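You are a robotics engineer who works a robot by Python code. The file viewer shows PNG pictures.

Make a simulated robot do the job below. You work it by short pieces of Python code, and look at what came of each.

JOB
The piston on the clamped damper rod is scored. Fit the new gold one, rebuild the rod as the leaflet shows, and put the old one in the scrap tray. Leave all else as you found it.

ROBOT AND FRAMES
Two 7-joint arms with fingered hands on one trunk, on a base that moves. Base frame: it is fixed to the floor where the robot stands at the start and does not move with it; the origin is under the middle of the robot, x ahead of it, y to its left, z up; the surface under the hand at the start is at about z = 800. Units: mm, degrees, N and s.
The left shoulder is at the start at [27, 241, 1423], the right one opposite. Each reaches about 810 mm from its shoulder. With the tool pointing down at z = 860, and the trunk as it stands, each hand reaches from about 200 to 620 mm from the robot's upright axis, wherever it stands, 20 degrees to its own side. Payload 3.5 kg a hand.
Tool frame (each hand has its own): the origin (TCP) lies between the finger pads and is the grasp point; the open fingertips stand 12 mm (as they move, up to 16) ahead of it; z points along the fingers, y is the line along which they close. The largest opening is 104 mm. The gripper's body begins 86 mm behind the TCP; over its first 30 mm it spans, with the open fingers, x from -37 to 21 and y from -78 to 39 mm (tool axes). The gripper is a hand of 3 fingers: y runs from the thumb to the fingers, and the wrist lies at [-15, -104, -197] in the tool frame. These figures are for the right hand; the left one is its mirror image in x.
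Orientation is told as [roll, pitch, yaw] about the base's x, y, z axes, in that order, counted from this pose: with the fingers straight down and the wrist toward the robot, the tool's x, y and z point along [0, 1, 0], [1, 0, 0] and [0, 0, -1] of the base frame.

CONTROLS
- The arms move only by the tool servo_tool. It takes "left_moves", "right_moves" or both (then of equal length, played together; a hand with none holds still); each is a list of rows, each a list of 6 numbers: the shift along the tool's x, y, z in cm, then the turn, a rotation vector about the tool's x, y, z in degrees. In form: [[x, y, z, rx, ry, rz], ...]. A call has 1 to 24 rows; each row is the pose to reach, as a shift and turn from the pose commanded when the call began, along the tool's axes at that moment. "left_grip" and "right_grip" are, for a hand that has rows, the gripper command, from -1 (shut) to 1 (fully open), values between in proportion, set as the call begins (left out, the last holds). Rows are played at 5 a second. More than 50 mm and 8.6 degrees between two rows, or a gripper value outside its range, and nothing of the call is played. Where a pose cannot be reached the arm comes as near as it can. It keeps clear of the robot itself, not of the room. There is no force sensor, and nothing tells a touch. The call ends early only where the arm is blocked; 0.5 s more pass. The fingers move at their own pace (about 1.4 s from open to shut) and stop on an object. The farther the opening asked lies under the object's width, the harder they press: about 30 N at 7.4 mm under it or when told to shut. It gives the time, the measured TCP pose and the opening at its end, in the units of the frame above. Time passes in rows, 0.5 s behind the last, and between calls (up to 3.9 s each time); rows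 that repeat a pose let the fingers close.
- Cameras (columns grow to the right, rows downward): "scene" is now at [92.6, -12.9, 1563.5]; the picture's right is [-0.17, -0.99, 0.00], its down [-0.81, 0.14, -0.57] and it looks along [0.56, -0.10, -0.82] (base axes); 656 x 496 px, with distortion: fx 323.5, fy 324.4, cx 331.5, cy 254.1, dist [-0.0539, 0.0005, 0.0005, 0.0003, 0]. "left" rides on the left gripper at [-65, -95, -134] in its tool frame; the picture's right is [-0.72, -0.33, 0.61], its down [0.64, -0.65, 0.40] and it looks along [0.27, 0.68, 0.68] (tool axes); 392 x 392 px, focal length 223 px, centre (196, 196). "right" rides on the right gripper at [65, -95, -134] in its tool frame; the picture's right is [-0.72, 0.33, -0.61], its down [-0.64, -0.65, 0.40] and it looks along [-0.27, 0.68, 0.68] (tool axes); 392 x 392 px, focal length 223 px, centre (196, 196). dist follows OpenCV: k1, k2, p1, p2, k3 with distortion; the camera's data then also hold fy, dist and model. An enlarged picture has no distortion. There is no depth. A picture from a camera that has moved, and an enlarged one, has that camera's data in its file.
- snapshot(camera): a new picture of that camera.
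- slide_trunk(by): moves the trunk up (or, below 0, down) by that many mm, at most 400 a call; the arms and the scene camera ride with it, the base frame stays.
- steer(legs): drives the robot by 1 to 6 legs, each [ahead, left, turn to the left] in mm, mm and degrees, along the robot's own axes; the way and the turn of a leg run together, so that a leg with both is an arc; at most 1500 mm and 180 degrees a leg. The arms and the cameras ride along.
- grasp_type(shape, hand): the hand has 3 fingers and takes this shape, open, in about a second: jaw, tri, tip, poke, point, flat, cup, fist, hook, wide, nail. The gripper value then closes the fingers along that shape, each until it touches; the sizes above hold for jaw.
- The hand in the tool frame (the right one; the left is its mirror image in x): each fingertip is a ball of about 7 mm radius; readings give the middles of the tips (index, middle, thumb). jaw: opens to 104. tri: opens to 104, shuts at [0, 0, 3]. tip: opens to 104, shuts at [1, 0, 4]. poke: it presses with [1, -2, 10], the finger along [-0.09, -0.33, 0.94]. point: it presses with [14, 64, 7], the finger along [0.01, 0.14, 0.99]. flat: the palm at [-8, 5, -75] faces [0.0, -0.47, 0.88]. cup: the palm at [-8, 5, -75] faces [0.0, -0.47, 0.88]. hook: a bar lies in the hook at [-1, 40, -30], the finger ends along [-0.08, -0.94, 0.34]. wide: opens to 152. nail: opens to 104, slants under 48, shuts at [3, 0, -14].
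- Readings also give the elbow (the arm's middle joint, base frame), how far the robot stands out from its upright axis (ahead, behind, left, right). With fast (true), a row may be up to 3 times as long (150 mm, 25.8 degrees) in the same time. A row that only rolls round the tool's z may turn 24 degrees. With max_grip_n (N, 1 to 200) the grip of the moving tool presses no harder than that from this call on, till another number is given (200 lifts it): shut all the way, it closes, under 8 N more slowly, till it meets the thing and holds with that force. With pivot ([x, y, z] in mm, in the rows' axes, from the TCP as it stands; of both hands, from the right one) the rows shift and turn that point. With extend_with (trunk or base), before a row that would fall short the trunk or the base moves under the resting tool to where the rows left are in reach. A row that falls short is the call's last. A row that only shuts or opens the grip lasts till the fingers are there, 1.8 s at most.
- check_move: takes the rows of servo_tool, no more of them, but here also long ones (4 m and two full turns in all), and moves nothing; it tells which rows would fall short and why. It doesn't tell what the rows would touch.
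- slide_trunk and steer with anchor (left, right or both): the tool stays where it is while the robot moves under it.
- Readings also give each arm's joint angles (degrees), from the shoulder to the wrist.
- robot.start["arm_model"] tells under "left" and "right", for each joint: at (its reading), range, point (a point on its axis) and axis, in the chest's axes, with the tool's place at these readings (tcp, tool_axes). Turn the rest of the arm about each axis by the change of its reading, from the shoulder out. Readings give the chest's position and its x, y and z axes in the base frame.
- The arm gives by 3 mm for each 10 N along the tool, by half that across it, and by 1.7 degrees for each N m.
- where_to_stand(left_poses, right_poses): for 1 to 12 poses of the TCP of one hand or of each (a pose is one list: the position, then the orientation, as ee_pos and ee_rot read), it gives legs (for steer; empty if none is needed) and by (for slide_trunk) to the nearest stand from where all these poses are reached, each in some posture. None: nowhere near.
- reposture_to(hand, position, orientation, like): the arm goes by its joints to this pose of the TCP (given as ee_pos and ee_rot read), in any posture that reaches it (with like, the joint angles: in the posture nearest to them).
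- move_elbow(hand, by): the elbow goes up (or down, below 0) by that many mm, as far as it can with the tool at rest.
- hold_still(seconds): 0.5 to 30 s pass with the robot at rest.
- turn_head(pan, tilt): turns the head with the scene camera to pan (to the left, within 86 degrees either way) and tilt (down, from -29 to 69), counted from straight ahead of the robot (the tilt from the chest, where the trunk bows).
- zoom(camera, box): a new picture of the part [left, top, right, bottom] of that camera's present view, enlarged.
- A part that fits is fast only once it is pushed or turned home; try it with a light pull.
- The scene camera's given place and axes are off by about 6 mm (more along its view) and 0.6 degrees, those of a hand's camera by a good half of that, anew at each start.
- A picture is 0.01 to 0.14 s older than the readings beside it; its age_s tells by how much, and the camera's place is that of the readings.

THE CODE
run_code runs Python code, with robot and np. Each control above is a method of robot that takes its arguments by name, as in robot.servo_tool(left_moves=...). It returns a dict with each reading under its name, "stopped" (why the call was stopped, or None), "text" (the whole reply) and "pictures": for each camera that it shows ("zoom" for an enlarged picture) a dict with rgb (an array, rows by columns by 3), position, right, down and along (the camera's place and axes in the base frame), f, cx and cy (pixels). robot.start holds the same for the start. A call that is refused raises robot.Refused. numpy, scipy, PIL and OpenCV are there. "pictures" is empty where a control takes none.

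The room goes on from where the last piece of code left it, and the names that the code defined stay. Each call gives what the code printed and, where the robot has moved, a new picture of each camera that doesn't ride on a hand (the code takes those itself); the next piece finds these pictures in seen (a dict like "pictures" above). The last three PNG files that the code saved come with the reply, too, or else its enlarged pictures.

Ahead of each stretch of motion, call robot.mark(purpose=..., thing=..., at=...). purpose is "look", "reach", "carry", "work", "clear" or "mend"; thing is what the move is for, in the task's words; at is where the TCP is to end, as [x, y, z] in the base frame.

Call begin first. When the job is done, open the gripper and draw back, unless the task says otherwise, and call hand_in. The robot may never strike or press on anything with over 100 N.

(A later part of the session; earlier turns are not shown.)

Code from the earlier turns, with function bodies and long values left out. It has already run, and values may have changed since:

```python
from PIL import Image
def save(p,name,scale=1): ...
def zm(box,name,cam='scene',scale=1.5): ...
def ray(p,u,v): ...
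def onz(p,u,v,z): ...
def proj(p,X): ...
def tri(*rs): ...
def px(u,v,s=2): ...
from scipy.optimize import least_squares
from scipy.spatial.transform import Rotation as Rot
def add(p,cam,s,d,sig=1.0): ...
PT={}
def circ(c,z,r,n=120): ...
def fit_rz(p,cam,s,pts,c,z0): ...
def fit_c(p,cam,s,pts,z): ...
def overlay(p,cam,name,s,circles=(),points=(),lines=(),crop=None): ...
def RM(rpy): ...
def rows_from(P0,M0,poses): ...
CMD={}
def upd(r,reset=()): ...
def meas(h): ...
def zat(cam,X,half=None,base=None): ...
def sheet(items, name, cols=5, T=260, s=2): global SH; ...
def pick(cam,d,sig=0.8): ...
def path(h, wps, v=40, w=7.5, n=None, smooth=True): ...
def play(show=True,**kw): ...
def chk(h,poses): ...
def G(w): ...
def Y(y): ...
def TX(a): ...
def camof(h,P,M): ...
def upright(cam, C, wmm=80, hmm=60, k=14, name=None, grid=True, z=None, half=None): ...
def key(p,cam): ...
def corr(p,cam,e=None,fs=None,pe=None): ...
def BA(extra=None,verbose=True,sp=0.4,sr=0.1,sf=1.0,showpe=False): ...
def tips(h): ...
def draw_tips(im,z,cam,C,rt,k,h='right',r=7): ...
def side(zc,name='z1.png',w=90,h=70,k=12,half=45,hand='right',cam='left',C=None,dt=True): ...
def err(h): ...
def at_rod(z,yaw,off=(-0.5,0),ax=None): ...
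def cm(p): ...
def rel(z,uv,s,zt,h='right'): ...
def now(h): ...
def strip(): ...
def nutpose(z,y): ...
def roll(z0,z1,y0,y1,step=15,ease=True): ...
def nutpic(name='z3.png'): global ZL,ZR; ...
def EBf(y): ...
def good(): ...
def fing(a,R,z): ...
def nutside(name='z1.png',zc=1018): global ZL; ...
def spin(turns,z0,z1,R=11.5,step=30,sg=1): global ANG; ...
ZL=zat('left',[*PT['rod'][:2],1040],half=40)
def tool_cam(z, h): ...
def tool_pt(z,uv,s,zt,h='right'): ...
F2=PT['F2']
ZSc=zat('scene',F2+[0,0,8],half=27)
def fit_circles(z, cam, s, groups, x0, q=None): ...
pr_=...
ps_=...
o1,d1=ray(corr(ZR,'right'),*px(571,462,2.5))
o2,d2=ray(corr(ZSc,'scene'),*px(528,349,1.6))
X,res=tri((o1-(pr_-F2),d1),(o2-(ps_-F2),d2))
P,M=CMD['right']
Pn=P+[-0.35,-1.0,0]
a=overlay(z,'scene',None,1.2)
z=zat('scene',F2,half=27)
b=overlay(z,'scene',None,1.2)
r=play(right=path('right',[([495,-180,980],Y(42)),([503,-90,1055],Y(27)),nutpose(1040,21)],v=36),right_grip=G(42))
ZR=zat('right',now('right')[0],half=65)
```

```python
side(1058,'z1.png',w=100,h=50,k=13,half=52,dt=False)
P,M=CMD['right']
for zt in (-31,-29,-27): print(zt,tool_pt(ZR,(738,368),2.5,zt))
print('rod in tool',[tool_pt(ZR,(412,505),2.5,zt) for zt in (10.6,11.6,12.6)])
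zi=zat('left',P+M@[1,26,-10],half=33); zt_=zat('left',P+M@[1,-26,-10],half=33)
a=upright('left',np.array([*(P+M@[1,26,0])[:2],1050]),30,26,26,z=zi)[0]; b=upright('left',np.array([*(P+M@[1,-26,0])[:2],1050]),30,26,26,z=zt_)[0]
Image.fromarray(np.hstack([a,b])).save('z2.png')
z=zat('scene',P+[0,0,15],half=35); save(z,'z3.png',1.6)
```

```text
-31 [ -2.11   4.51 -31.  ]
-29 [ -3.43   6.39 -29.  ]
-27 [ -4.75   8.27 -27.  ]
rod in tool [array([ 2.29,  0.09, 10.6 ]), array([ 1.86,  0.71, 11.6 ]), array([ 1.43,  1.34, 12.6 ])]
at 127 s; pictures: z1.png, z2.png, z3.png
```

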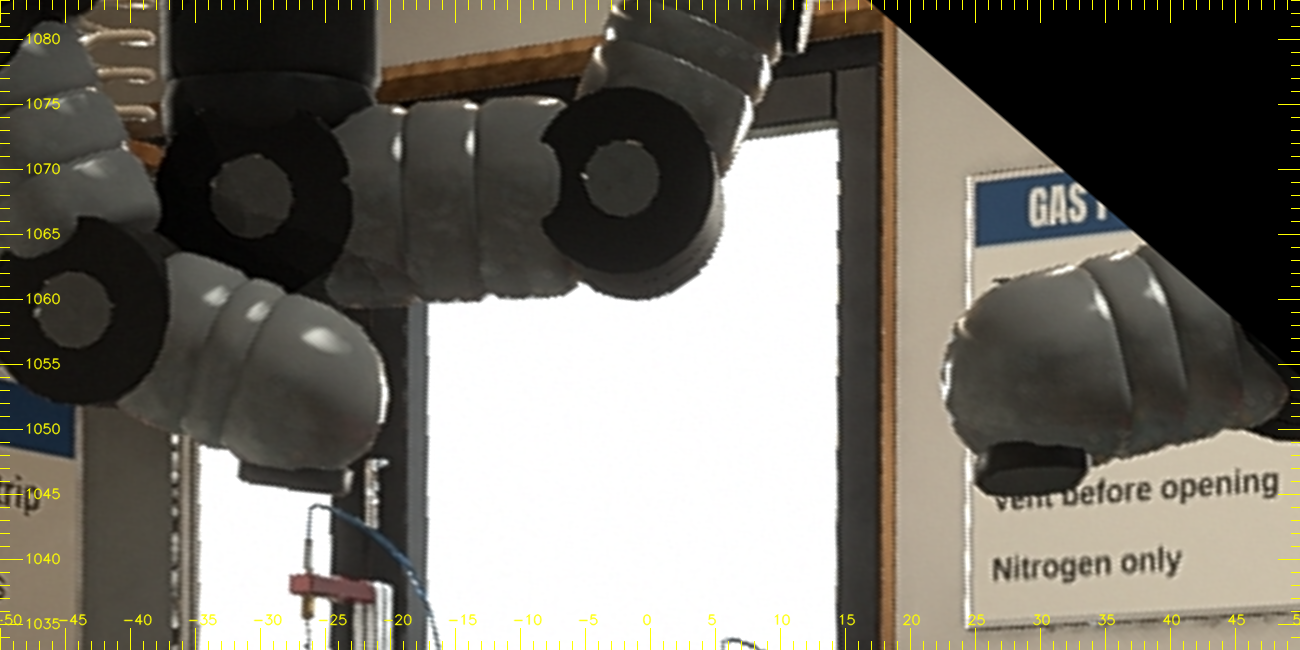

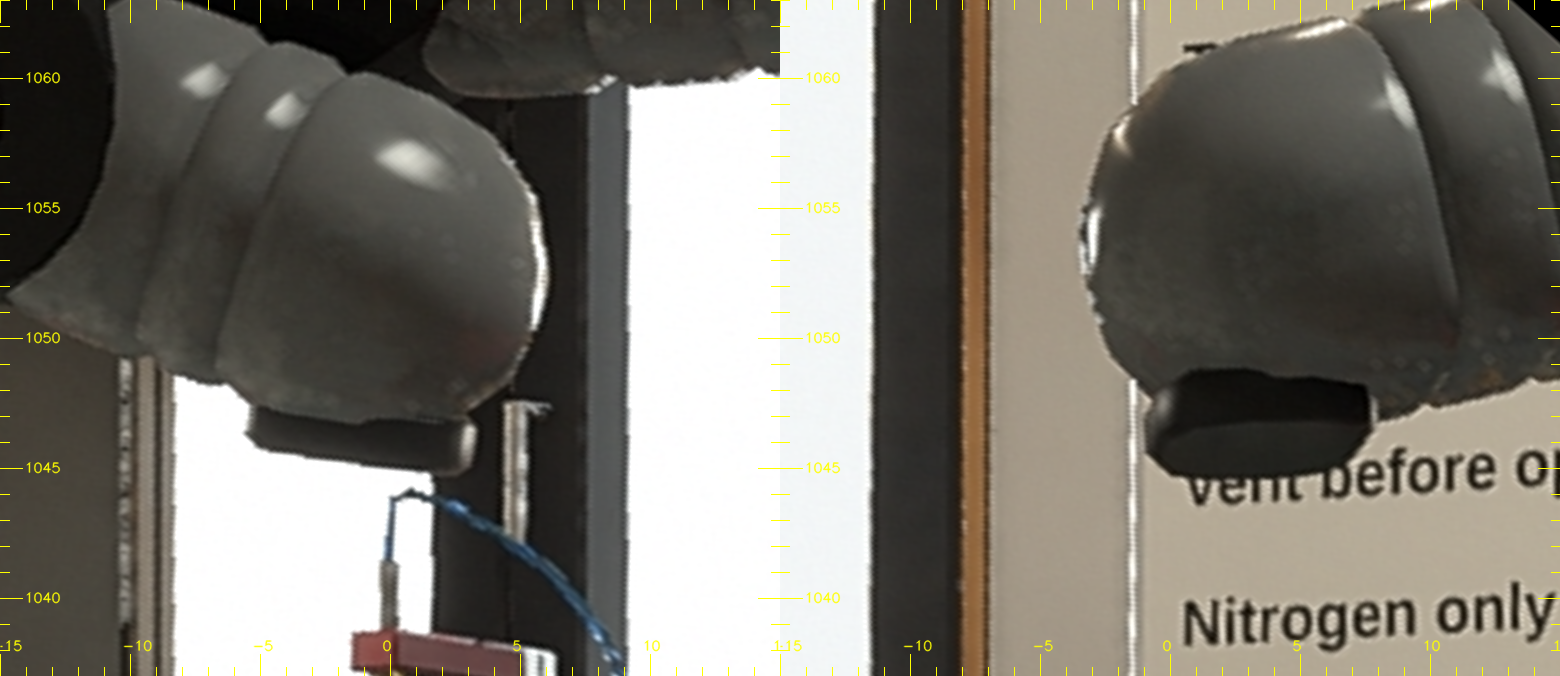

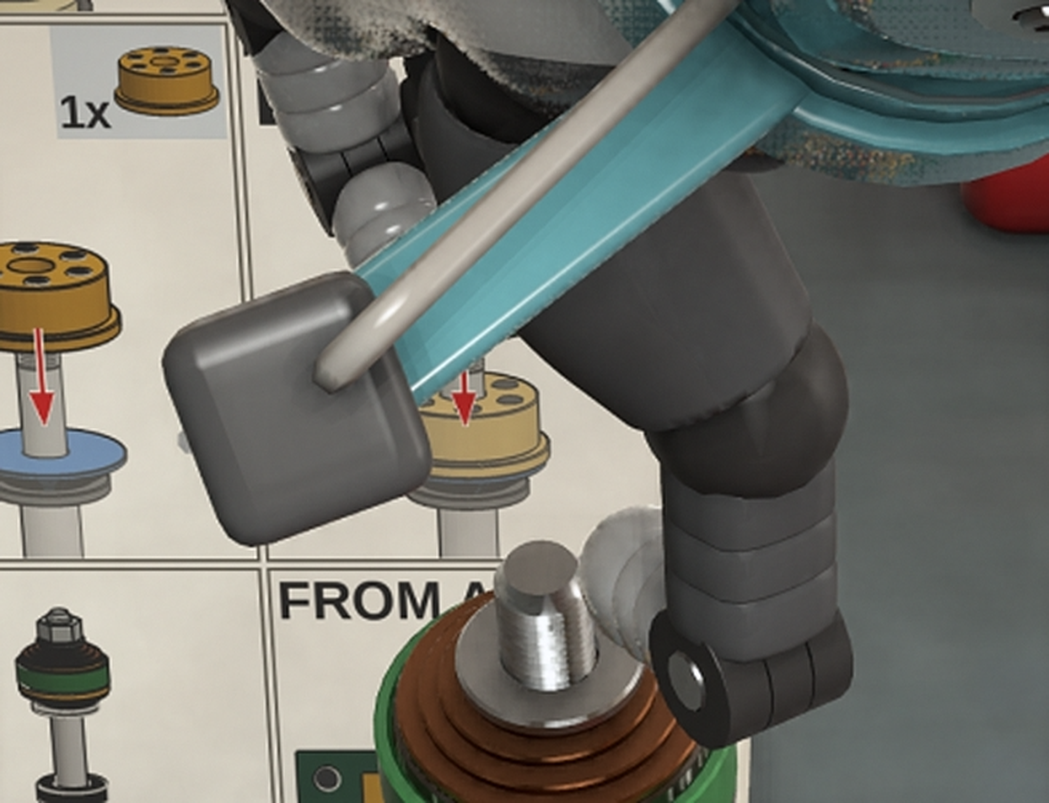

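```python
def TY(a): return Rot.from_euler('y',a,degrees=True).as_matrix()
def repivot(pose,Mn,piv,shift=(0,0,0)):
    P,M=pose; piv=np.array(piv,float); return (P+M@piv-Mn@piv+np.array(shift,float),Mn)
NP_=np.array([3.5,-1,-7.])
P,M=CMD['right']; Mn=M@TY(4); d=M@[-1.2,0.7,0]
p1=repivot((P,M),Mn,NP_,d+[0,0,-16]); p2=repivot((P,M),Mn,NP_,d+[0,0,-42.3])
robot.mark(purpose='reach',thing='washer and brown shims',at=list(p2[0]))
r=play(right=path('right',[p1,p2],v=8),right_grip=G(42))
def shimpic(zc=1008,name='z1.png',w=76,h=44,k=20):
    global ZL
    ZL=zat('left',[*PT['rod'][:2],zc],half=42); im=upright('left',[*PT['rod'][:2],zc],w,h,k,z=ZL)[0]
    if name: Image.fromarray(im).save(name)
    return im
shimpic(1012)
ZR=zat('right',now('right')[0]+[0,0,8],half=65); a1=overlay(ZR,'right','z2.png',2.5,points=[PT['rod']])
```

```text
right pos [507.7, -35.4, 997.6] rot [4.0, 0.0, 20.8] err [ 1.13 -1.37 -0.41] w 42.7 tips [[0.8, 28.9, -14.5], [-8.7, -3.9, -47.1], [1.1, -29.1, -15.3]] J [87.5, 25.2, -107.4, 97.3, 46.3, -50.2, 73.0] elbow [321.0, -344.9, 1286.3] chest [19.2, 0.3, 1324.1]
at 128 s; pictures: scene, z1.png, z2.png
```

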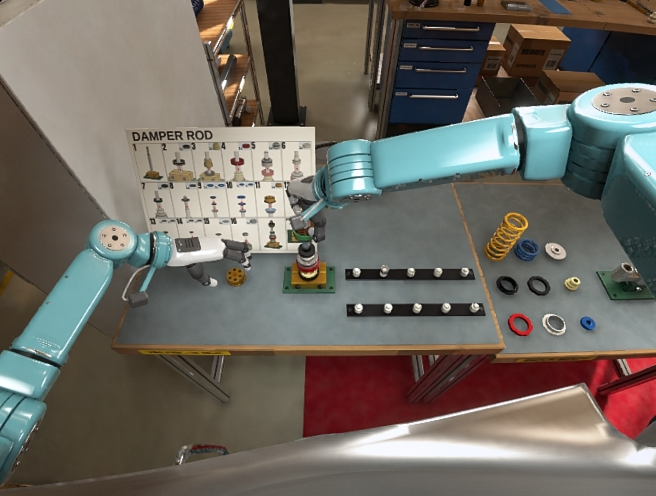

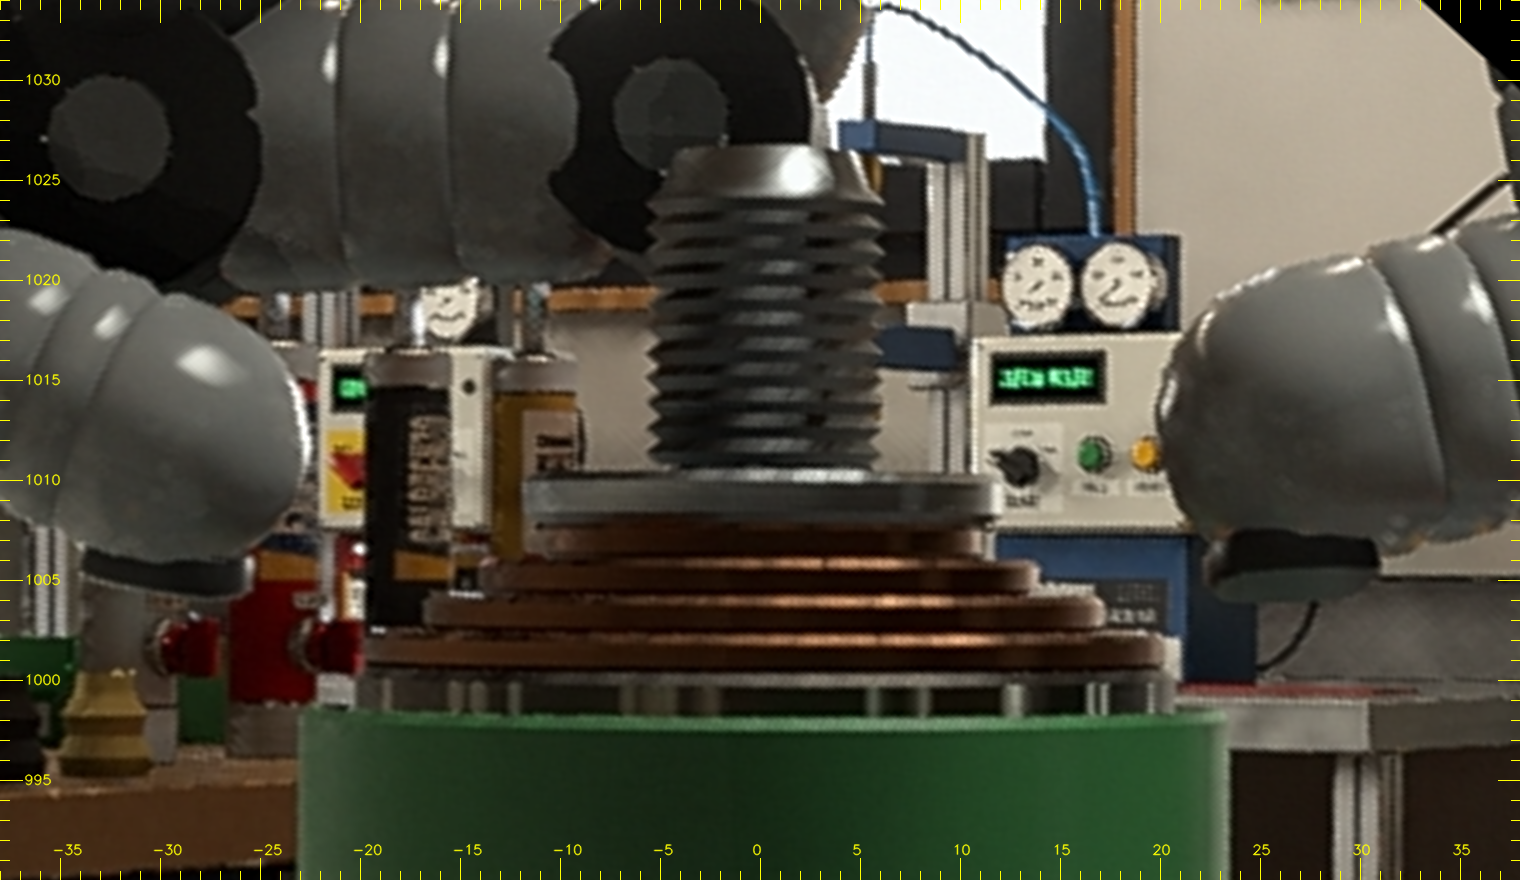

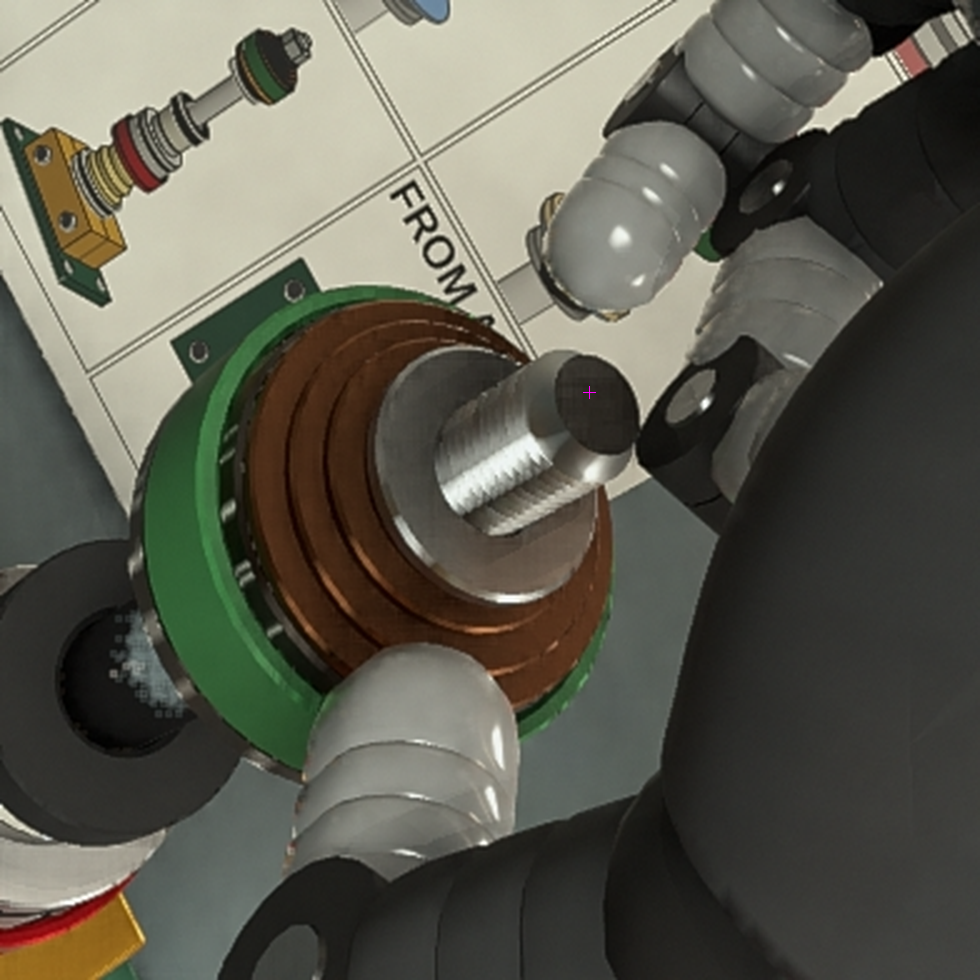

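```python
for zt in (-30.5,-29.5,-28.5): print(zt,tool_pt(ZR,(597,403),2.5,zt))
for zt in (-32.5,-31.5): print('pin',tool_pt(ZR,(690,398),2.5,zt))
q=tool_cam(ZR,'right')
for zt in (-14,-13,-12): print('washer',fit_circles(ZR,'right',2.5,[([(374,450),(450,348),(510,598),(410,545),(590,555),(398,378)],0,12)],np.array([0,0,zt]),q))
print('index nail',[tool_pt(ZR,uv,2.5,-8.0) for uv in [(532,250),(552,298),(585,318)]])
```

```text
-30.5 [  6.08  -2.75 -30.5 ]
-29.5 [  5.5   -1.89 -29.5 ]
-28.5 [  4.93  -1.02 -28.5 ]
pin [ -1.05   2.61 -32.5 ]
pin [ -1.7    3.55 -31.5 ]
washer (array([  4.35,  -2.54, -14.  ]), array([ 0.53, -0.41, -0.71,  0.04,  0.57, -0.01]))
washer (array([  3.89,  -1.88, -13.  ]), array([ 0.56, -0.29, -0.65,  0.06,  0.73,  0.06]))
washer (array([  3.43,  -1.21, -12.  ]), array([ 0.59, -0.17, -0.58,  0.08,  0.89,  0.13]))
index nail [array([ 6.73, 26.86, -8.  ]), array([ 2.48, 23.58, -8.  ]), array([-1.92, 24.46, -8.  ])]
at 128 s; pictures: none, as the robot has not moved
```

```python
NP_=np.array([4.0,-1.2,-7.])
P,M=CMD['right']; Mn=M@TX(-1.2); d=M@[0,-1.75,0]
p2=repivot((P,M),Mn,NP_,d+[0,0,-3.9])
r=play(right=path('right',[p2],n=3),right_grip=G(38.8))
shimpic(1006,h=26)
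```

```text
right pos [505.0, -36.9, 993.9] rot [3.9, -1.2, 20.8] err [-0.07 -2.29 -0.24] w 39.0 tips [[1.9, 25.2, -14.3], [-9.2, -3.2, -48.3], [0.6, -25.9, -14.7]] J [86.4, 25.9, -107.4, 98.6, 42.9, -50.3, 74.8] elbow [319.2, -344.1, 1282.0] chest [19.3, 0.4, 1324.1]
at 129 s; pictures: scene, z1.png
```

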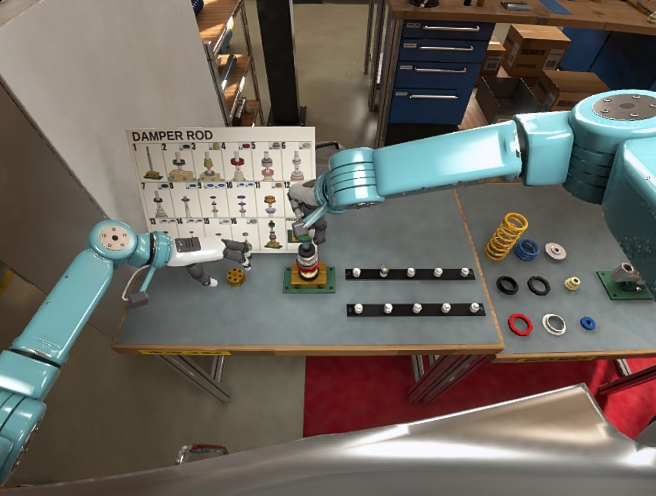

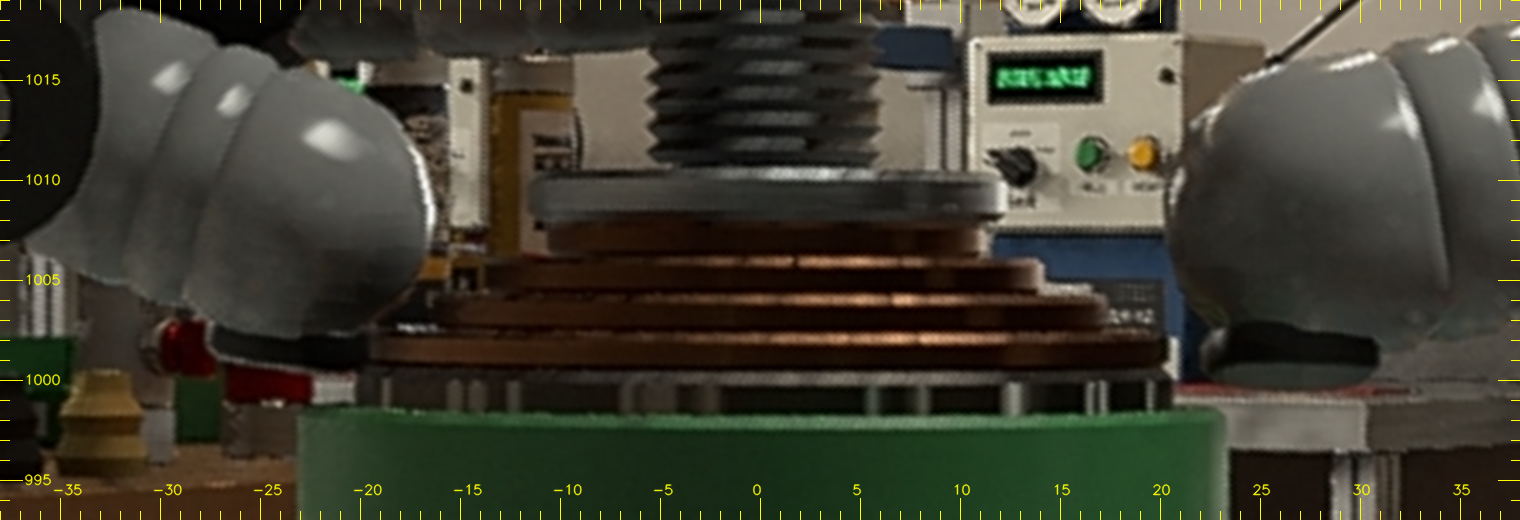

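```python
P,M=CMD['right']; p=(P+M@[0,0.7,0],M)
r=play(right=[p]*4,right_grip=-1,max_grip_n=3)
a=shimpic(1006,None,h=26)
Image.fromarray(a).save('z1.png')
ZR=zat('right',now('right')[0]+[0,0,8],half=65); a1=overlay(ZR,'right','z2.png',2.5,points=[PT['rod']])
```

```text
right pos [505.3, -37.1, 993.9] rot [3.9, -1.2, 20.9] err [-0.43 -2.74 -0.25] w 30.3 tips [[1.5, 20.8, -14.7], [-8.7, -3.9, -53.0], [1.3, -24.6, -15.0]] J [86.4, 25.9, -107.4, 98.4, 43.0, -50.2, 74.7] elbow [319.2, -344.1, 1282.0] chest [18.9, 0.2, 1324.1]
at 131 s; pictures: scene, z1.png, z2.png
```

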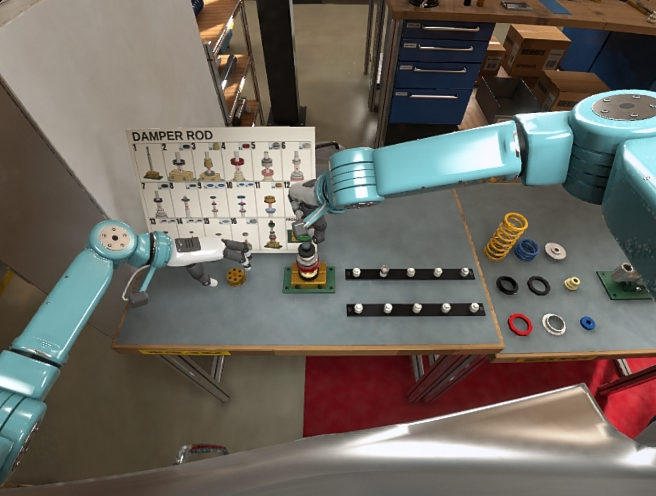

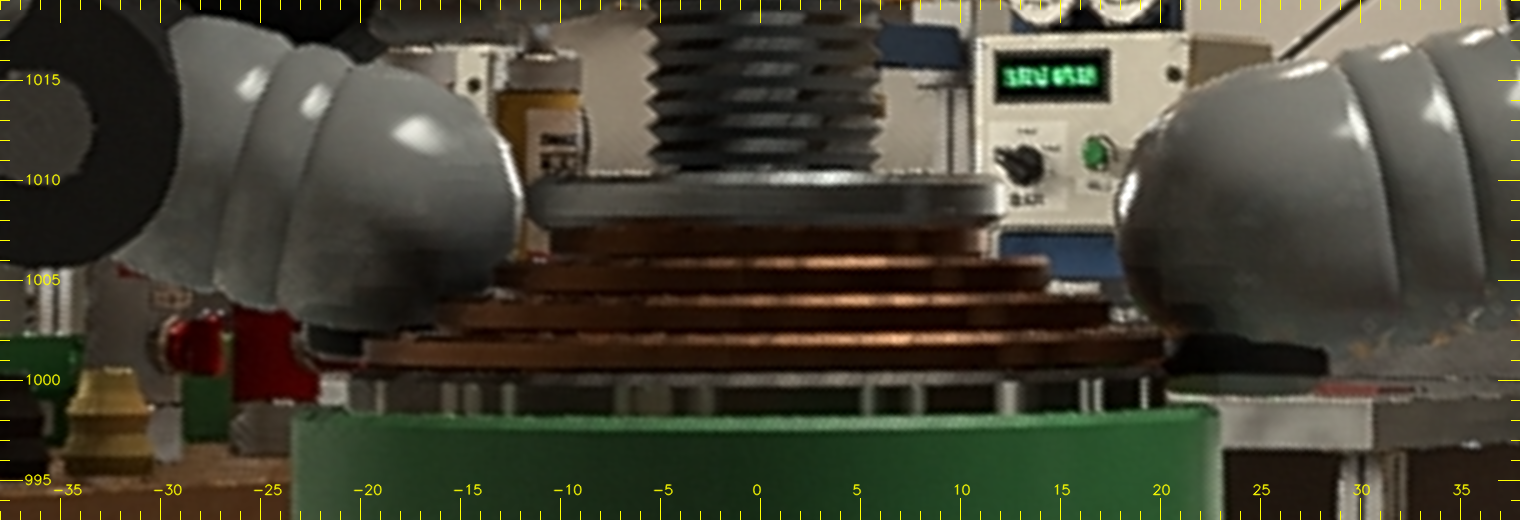

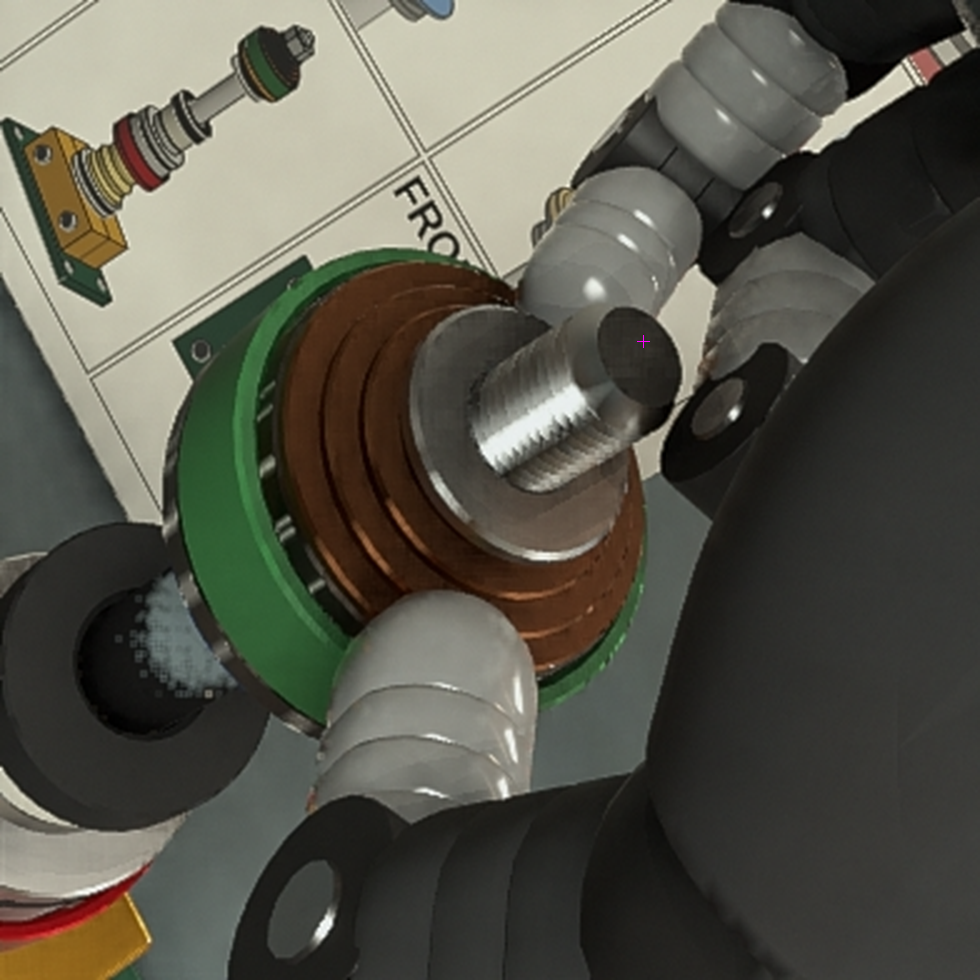

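```python
robot.mark(purpose='carry',thing='washer and brown shims',at=[505.5,-35,1030])
P,M=CMD['right']
r=play(right=[(P+[0,0,0.8],M),(P+[0,0,1.6],M),(P+[0,0,2.4],M)])
shimpic(1006,h=30)
```

```text
right pos [504.9, -35.4, 995.1] rot [3.9, -1.2, 20.9] err [-0.83 -1.04 -1.45] w 26.6 tips [[2.1, 18.4, -13.8], [-8.7, -3.9, -53.0], [1.2, -23.4, -14.2]] J [86.6, 25.9, -107.2, 98.7, 43.4, -50.6, 74.7] elbow [322.2, -346.1, 1281.4] chest [18.9, 0.1, 1324.0]
at 132 s; pictures: scene, z1.png
```

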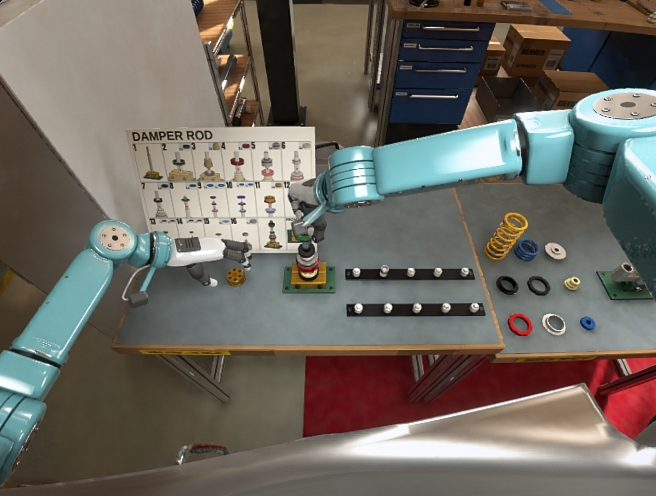

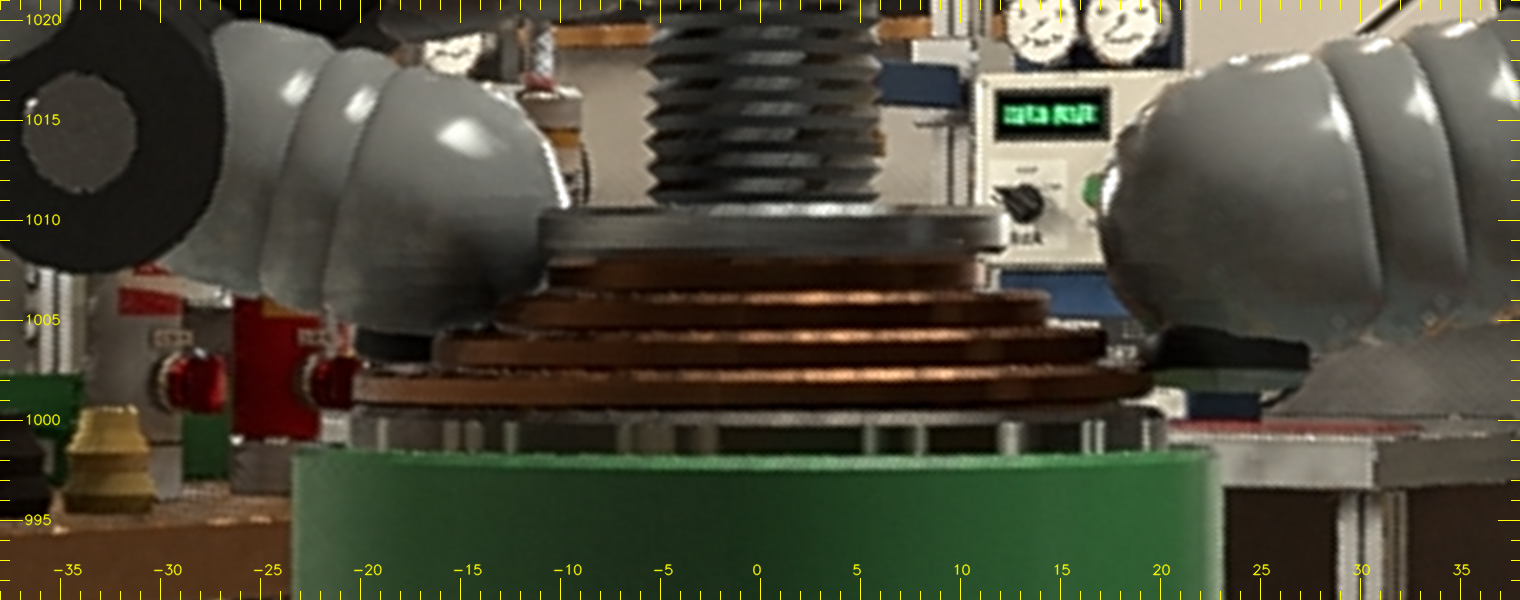

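```python
robot.mark(purpose='mend',thing='brown shims: grip anew',at=[505.5,-35,994])
P,M=CMD['right']
r=play(right=[(P,M)]*2+[(P+[0,0,-1.5],M),(P+[0,0,-2.7],M)],right_grip=G(43))
a=shimpic(1004,None,h=18)
r=play(right=[CMD['right']]*2,right_grip=G(39),max_grip_n=1)
b=shimpic(1004,None,h=18); Image.fromarray(np.vstack([a,b])).save('z1.png')
```

```text
right pos [506.0, -36.0, 992.5] rot [3.9, -1.3, 20.9] err [ 0.27 -1.64 -1.35] w 43.7 tips [[0.5, 28.5, -13.9], [-9.0, -3.5, -46.3], [0.6, -28.6, -15.1]] J [86.2, 25.6, -107.2, 98.2, 43.1, -50.3, 74.6] elbow [319.0, -346.7, 1280.9] chest [19.2, 0.3, 1324.1]
right pos [506.0, -35.9, 992.6] rot [3.9, -1.3, 20.9] err [ 0.27 -1.54 -1.25] w 40.9 tips [[1.2, 26.1, -13.8], [-9.1, -3.8, -49.4], [1.5, -27.9, -14.7]] J [86.3, 25.6, -107.2, 98.2, 43.1, -50.4, 74.6] elbow [319.0, -346.7, 1280.9] chest [19.2, 0.3, 1324.1]
at 135 s; pictures: scene, z1.png
```

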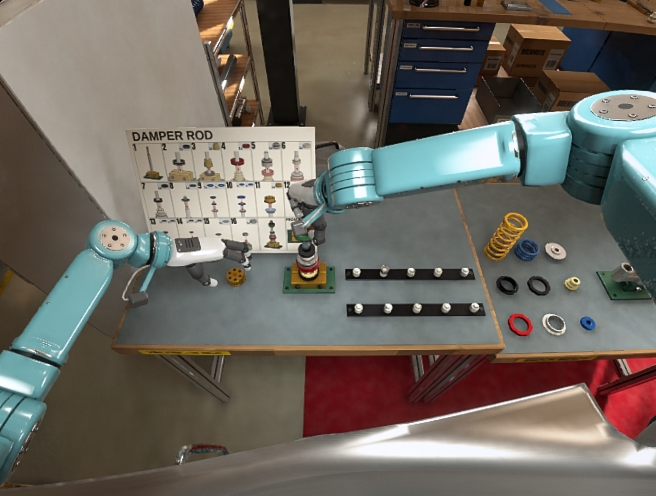

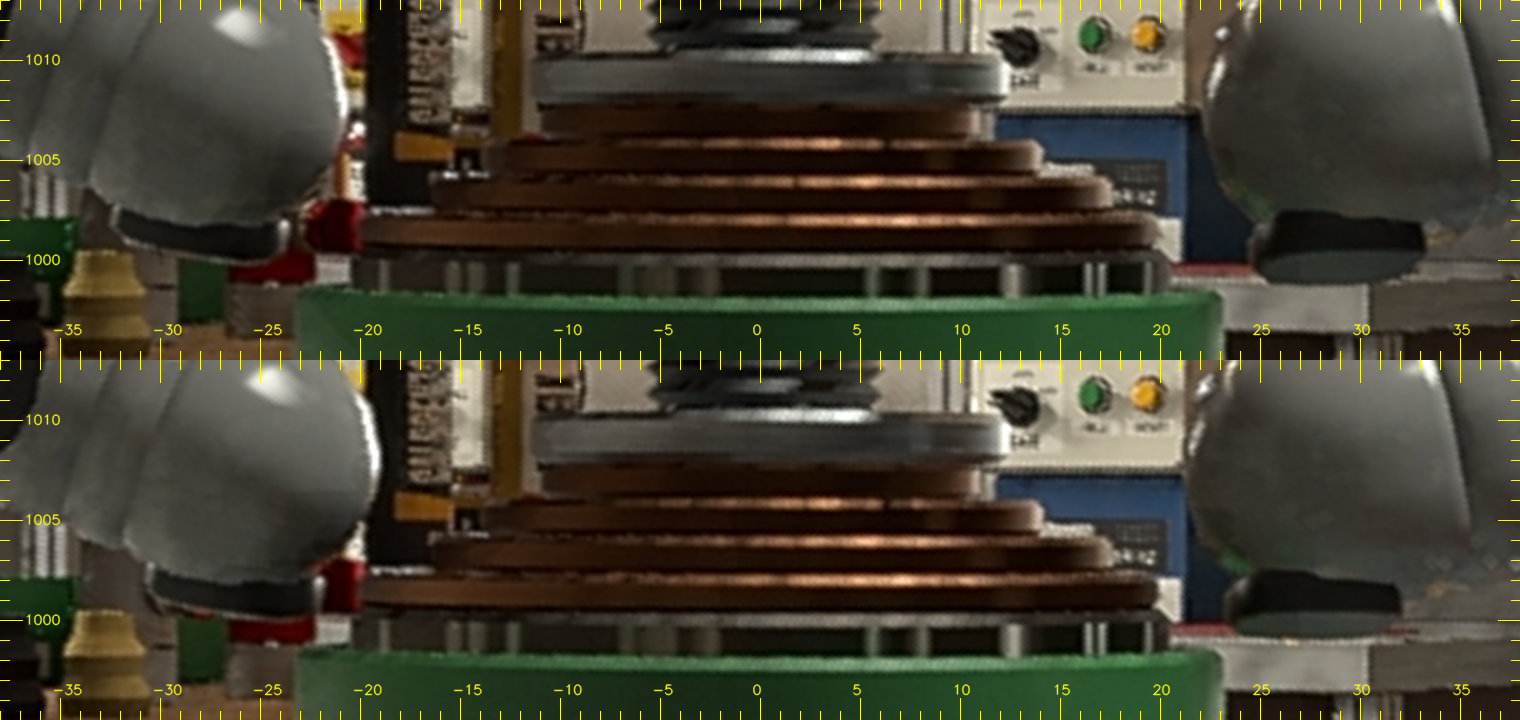

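```python
P,M=CMD['right']
r=play(right=[(P+[0,0,0.8]+M@[0,0.3,0],M)]*4,right_grip=G(35.5),max_grip_n=1)
a=shimpic(1004,None,h=18)
r=play(right=[CMD['right']]*2)
b=shimpic(1004,None,h=18); Image.fromarray(np.vstack([a,b])).save('z1.png')
```

```text
right pos [506.7, -35.3, 994.1] rot [3.9, -1.3, 20.9] err [ 0.69 -1.05 -0.56] w 36.4 tips [[2.0, 25.3, -14.5], [-9.1, -4.1, -46.6], [1.7, -26.0, -14.3]] J [86.4, 25.7, -107.1, 98.3, 43.2, -50.4, 74.6] elbow [321.5, -347.2, 1281.0] chest [19.2, 0.3, 1324.1]
right pos [506.7, -35.3, 994.1] rot [3.9, -1.3, 20.9] err [ 0.69 -1.05 -0.56] w 36.4 tips [[2.0, 25.3, -14.5], [-9.1, -4.1, -46.6], [1.7, -26.0, -14.3]] J [86.4, 25.7, -107.1, 98.3, 43.2, -50.4, 74.6] elbow [321.5, -347.2, 1281.0] chest [19.2, 0.3, 1324.1]
at 137 s; pictures: scene, z1.png
```

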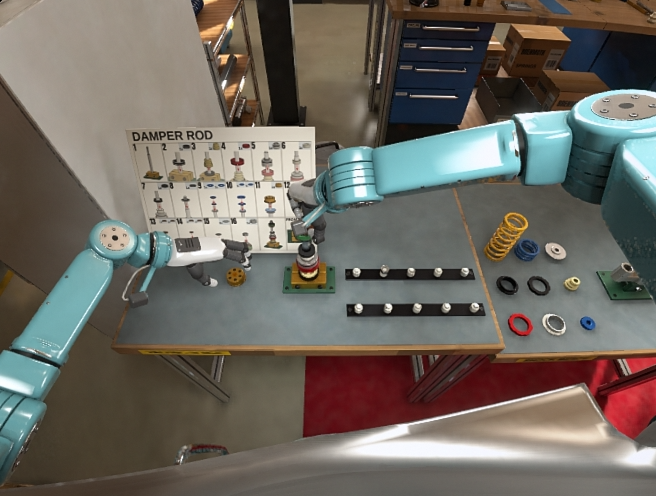

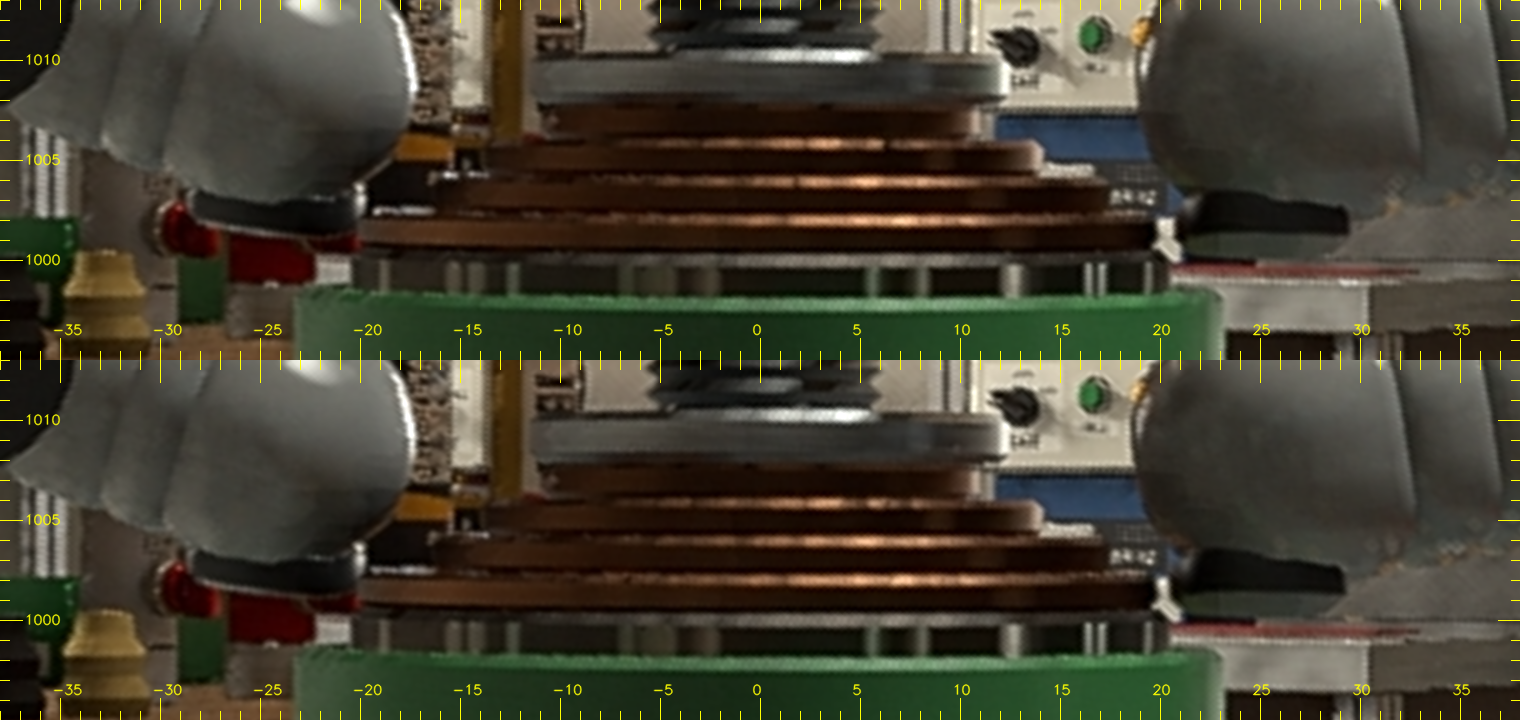

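```python
P,M=CMD['right']
r=play(right=[(P+[0,0,-0.8]+M@[0,0.2,0],M)]*10,right_grip=G(33.5),max_grip_n=1)
a=shimpic(1004,'z1.png',h=18)
```

```text
right pos [506.1, -34.8, 994.6] rot [3.9, -1.3, 20.9] err [-0.1  -0.62  0.74] w 34.6 tips [[1.7, 23.5, -14.3], [-8.9, -4.9, -47.8], [2.2, -24.8, -15.0]] J [86.3, 25.6, -107.1, 98.1, 43.3, -50.3, 74.4] elbow [319.3, -347.5, 1283.6] chest [18.9, 0.3, 1324.1]
at 140 s; pictures: scene, z1.png
```

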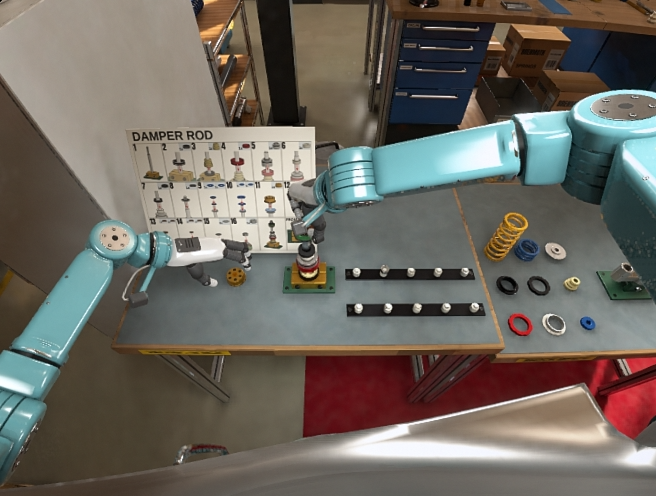

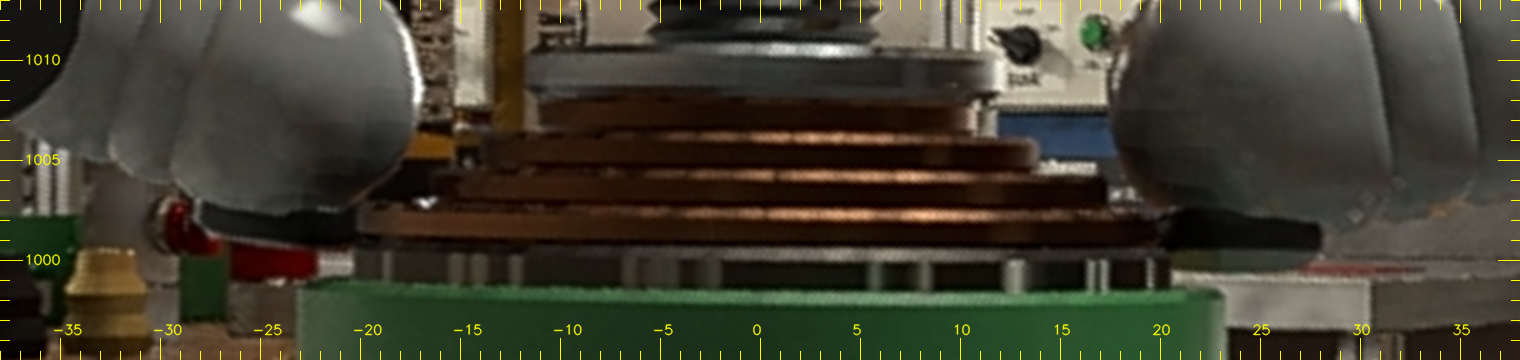

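```python
robot.mark(purpose='carry',thing='washer and brown shims',at=[505.5,-35,1030])
P,M=CMD['right']; SHIM_PICK=(P.copy(),M)
r=play(right=[(P+[0,0,d],M) for d in (0.7,1.8,3.2,4.4,5)])
a=shimpic(1008,'z1.png',h=26)
```

```text
right pos [505.5, -35.8, 998.3] rot [3.9, -1.3, 20.9] err [-0.7  -1.62 -0.56] w 34.6 tips [[1.7, 23.5, -14.3], [-8.9, -4.9, -47.8], [1.9, -24.5, -16.0]] J [86.6, 25.9, -106.9, 98.6, 43.5, -50.7, 74.4] elbow [320.6, -348.0, 1283.1] chest [19.2, 0.3, 1324.1]
at 141 s; pictures: scene, z1.png
```

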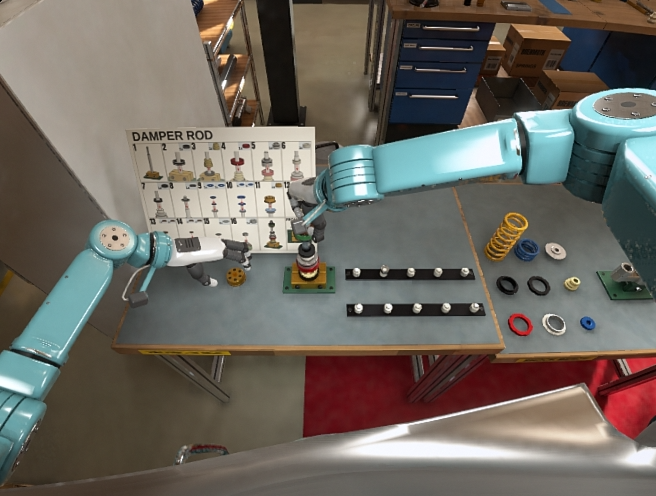

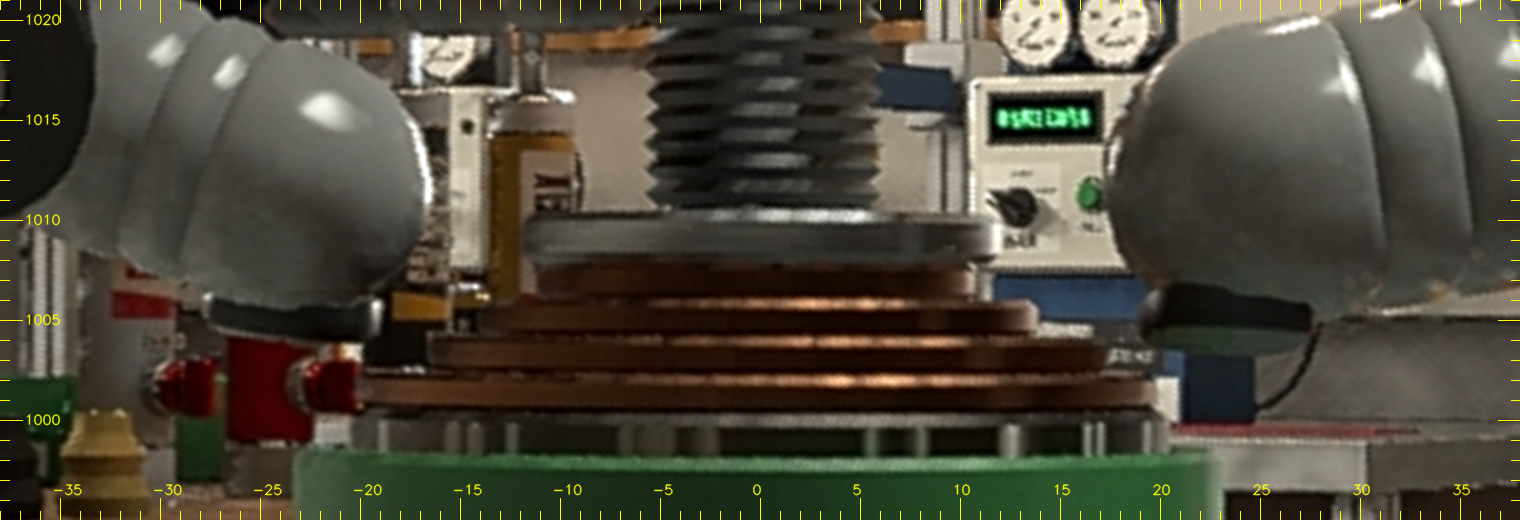

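```python
robot.mark(purpose='mend',thing='brown shims: get the nails under the lowest one',at=[505.5,-35,993])
P,M=CMD['right']; Mn=M@TX(0.5)
p=repivot((SHIM_PICK[0],M),Mn,NP_,[0,0,0.5])
r=play(right=[(P,M)]+path('right',[p],n=3),right_grip=G(39),max_grip_n=1)
a=shimpic(1004,None,h=18)
Image.fromarray(a).save('z1.png')
```

```text
right pos [506.4, -35.9, 993.1] rot [4.2, -0.7, 20.8] err [ 0.26 -1.7  -1.25] w 38.3 tips [[2.7, 25.9, -14.1], [-8.9, -4.9, -47.8], [1.8, -27.4, -14.7]] J [86.2, 25.7, -107.0, 97.8, 44.0, -50.2, 73.9] elbow [322.0, -344.8, 1282.4] chest [19.1, 0.3, 1324.1]
at 142 s; pictures: scene, z1.png
```

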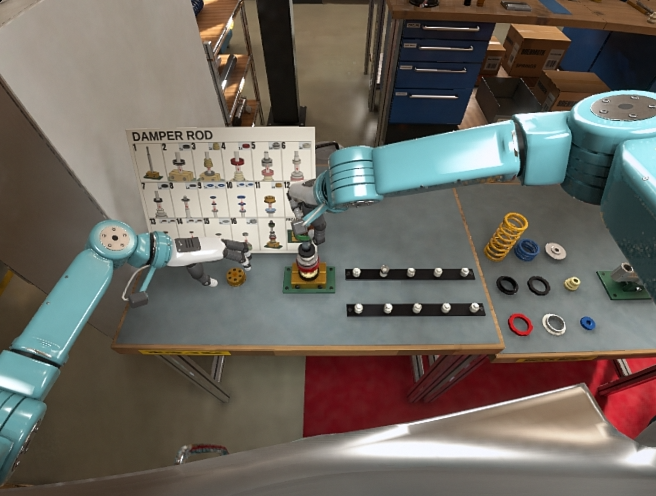

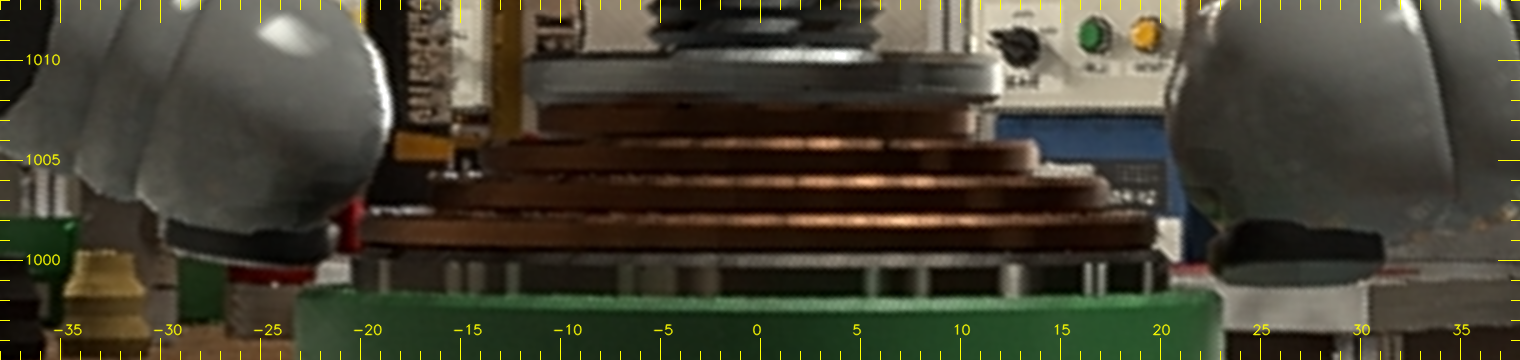

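```python
P,M=CMD['right']
r=play(right=[(P+M@[0,0.5,0],M)]*4,right_grip=G(33),max_grip_n=6)
a=shimpic(1004,None,h=18)
r=play(right=[CMD['right']]*2)
b=shimpic(1004,None,h=18); Image.fromarray(np.vstack([a,b])).save('z1.png')
```

```text
right pos [506.4, -35.4, 993.4] rot [4.2, -0.7, 20.7] err [-0.21 -1.38 -0.96] w 34.4 tips [[1.6, 24.1, -14.1], [-9.2, -4.4, -55.8], [1.2, -24.8, -14.7]] J [86.2, 25.6, -106.9, 97.8, 43.9, -50.3, 74.0] elbow [322.0, -344.8, 1282.4] chest [19.0, 0.1, 1324.1]
right pos [506.4, -35.4, 993.4] rot [4.2, -0.7, 20.7] err [-0.21 -1.38 -0.96] w 34.4 tips [[1.6, 24.1, -14.1], [-8.0, -2.6, -58.0], [1.2, -24.8, -14.7]] J [86.2, 25.6, -106.9, 97.8, 43.9, -50.3, 74.0] elbow [322.0, -344.8, 1282.4] chest [19.0, 0.1, 1324.1]
at 144 s; pictures: scene, z1.png
```

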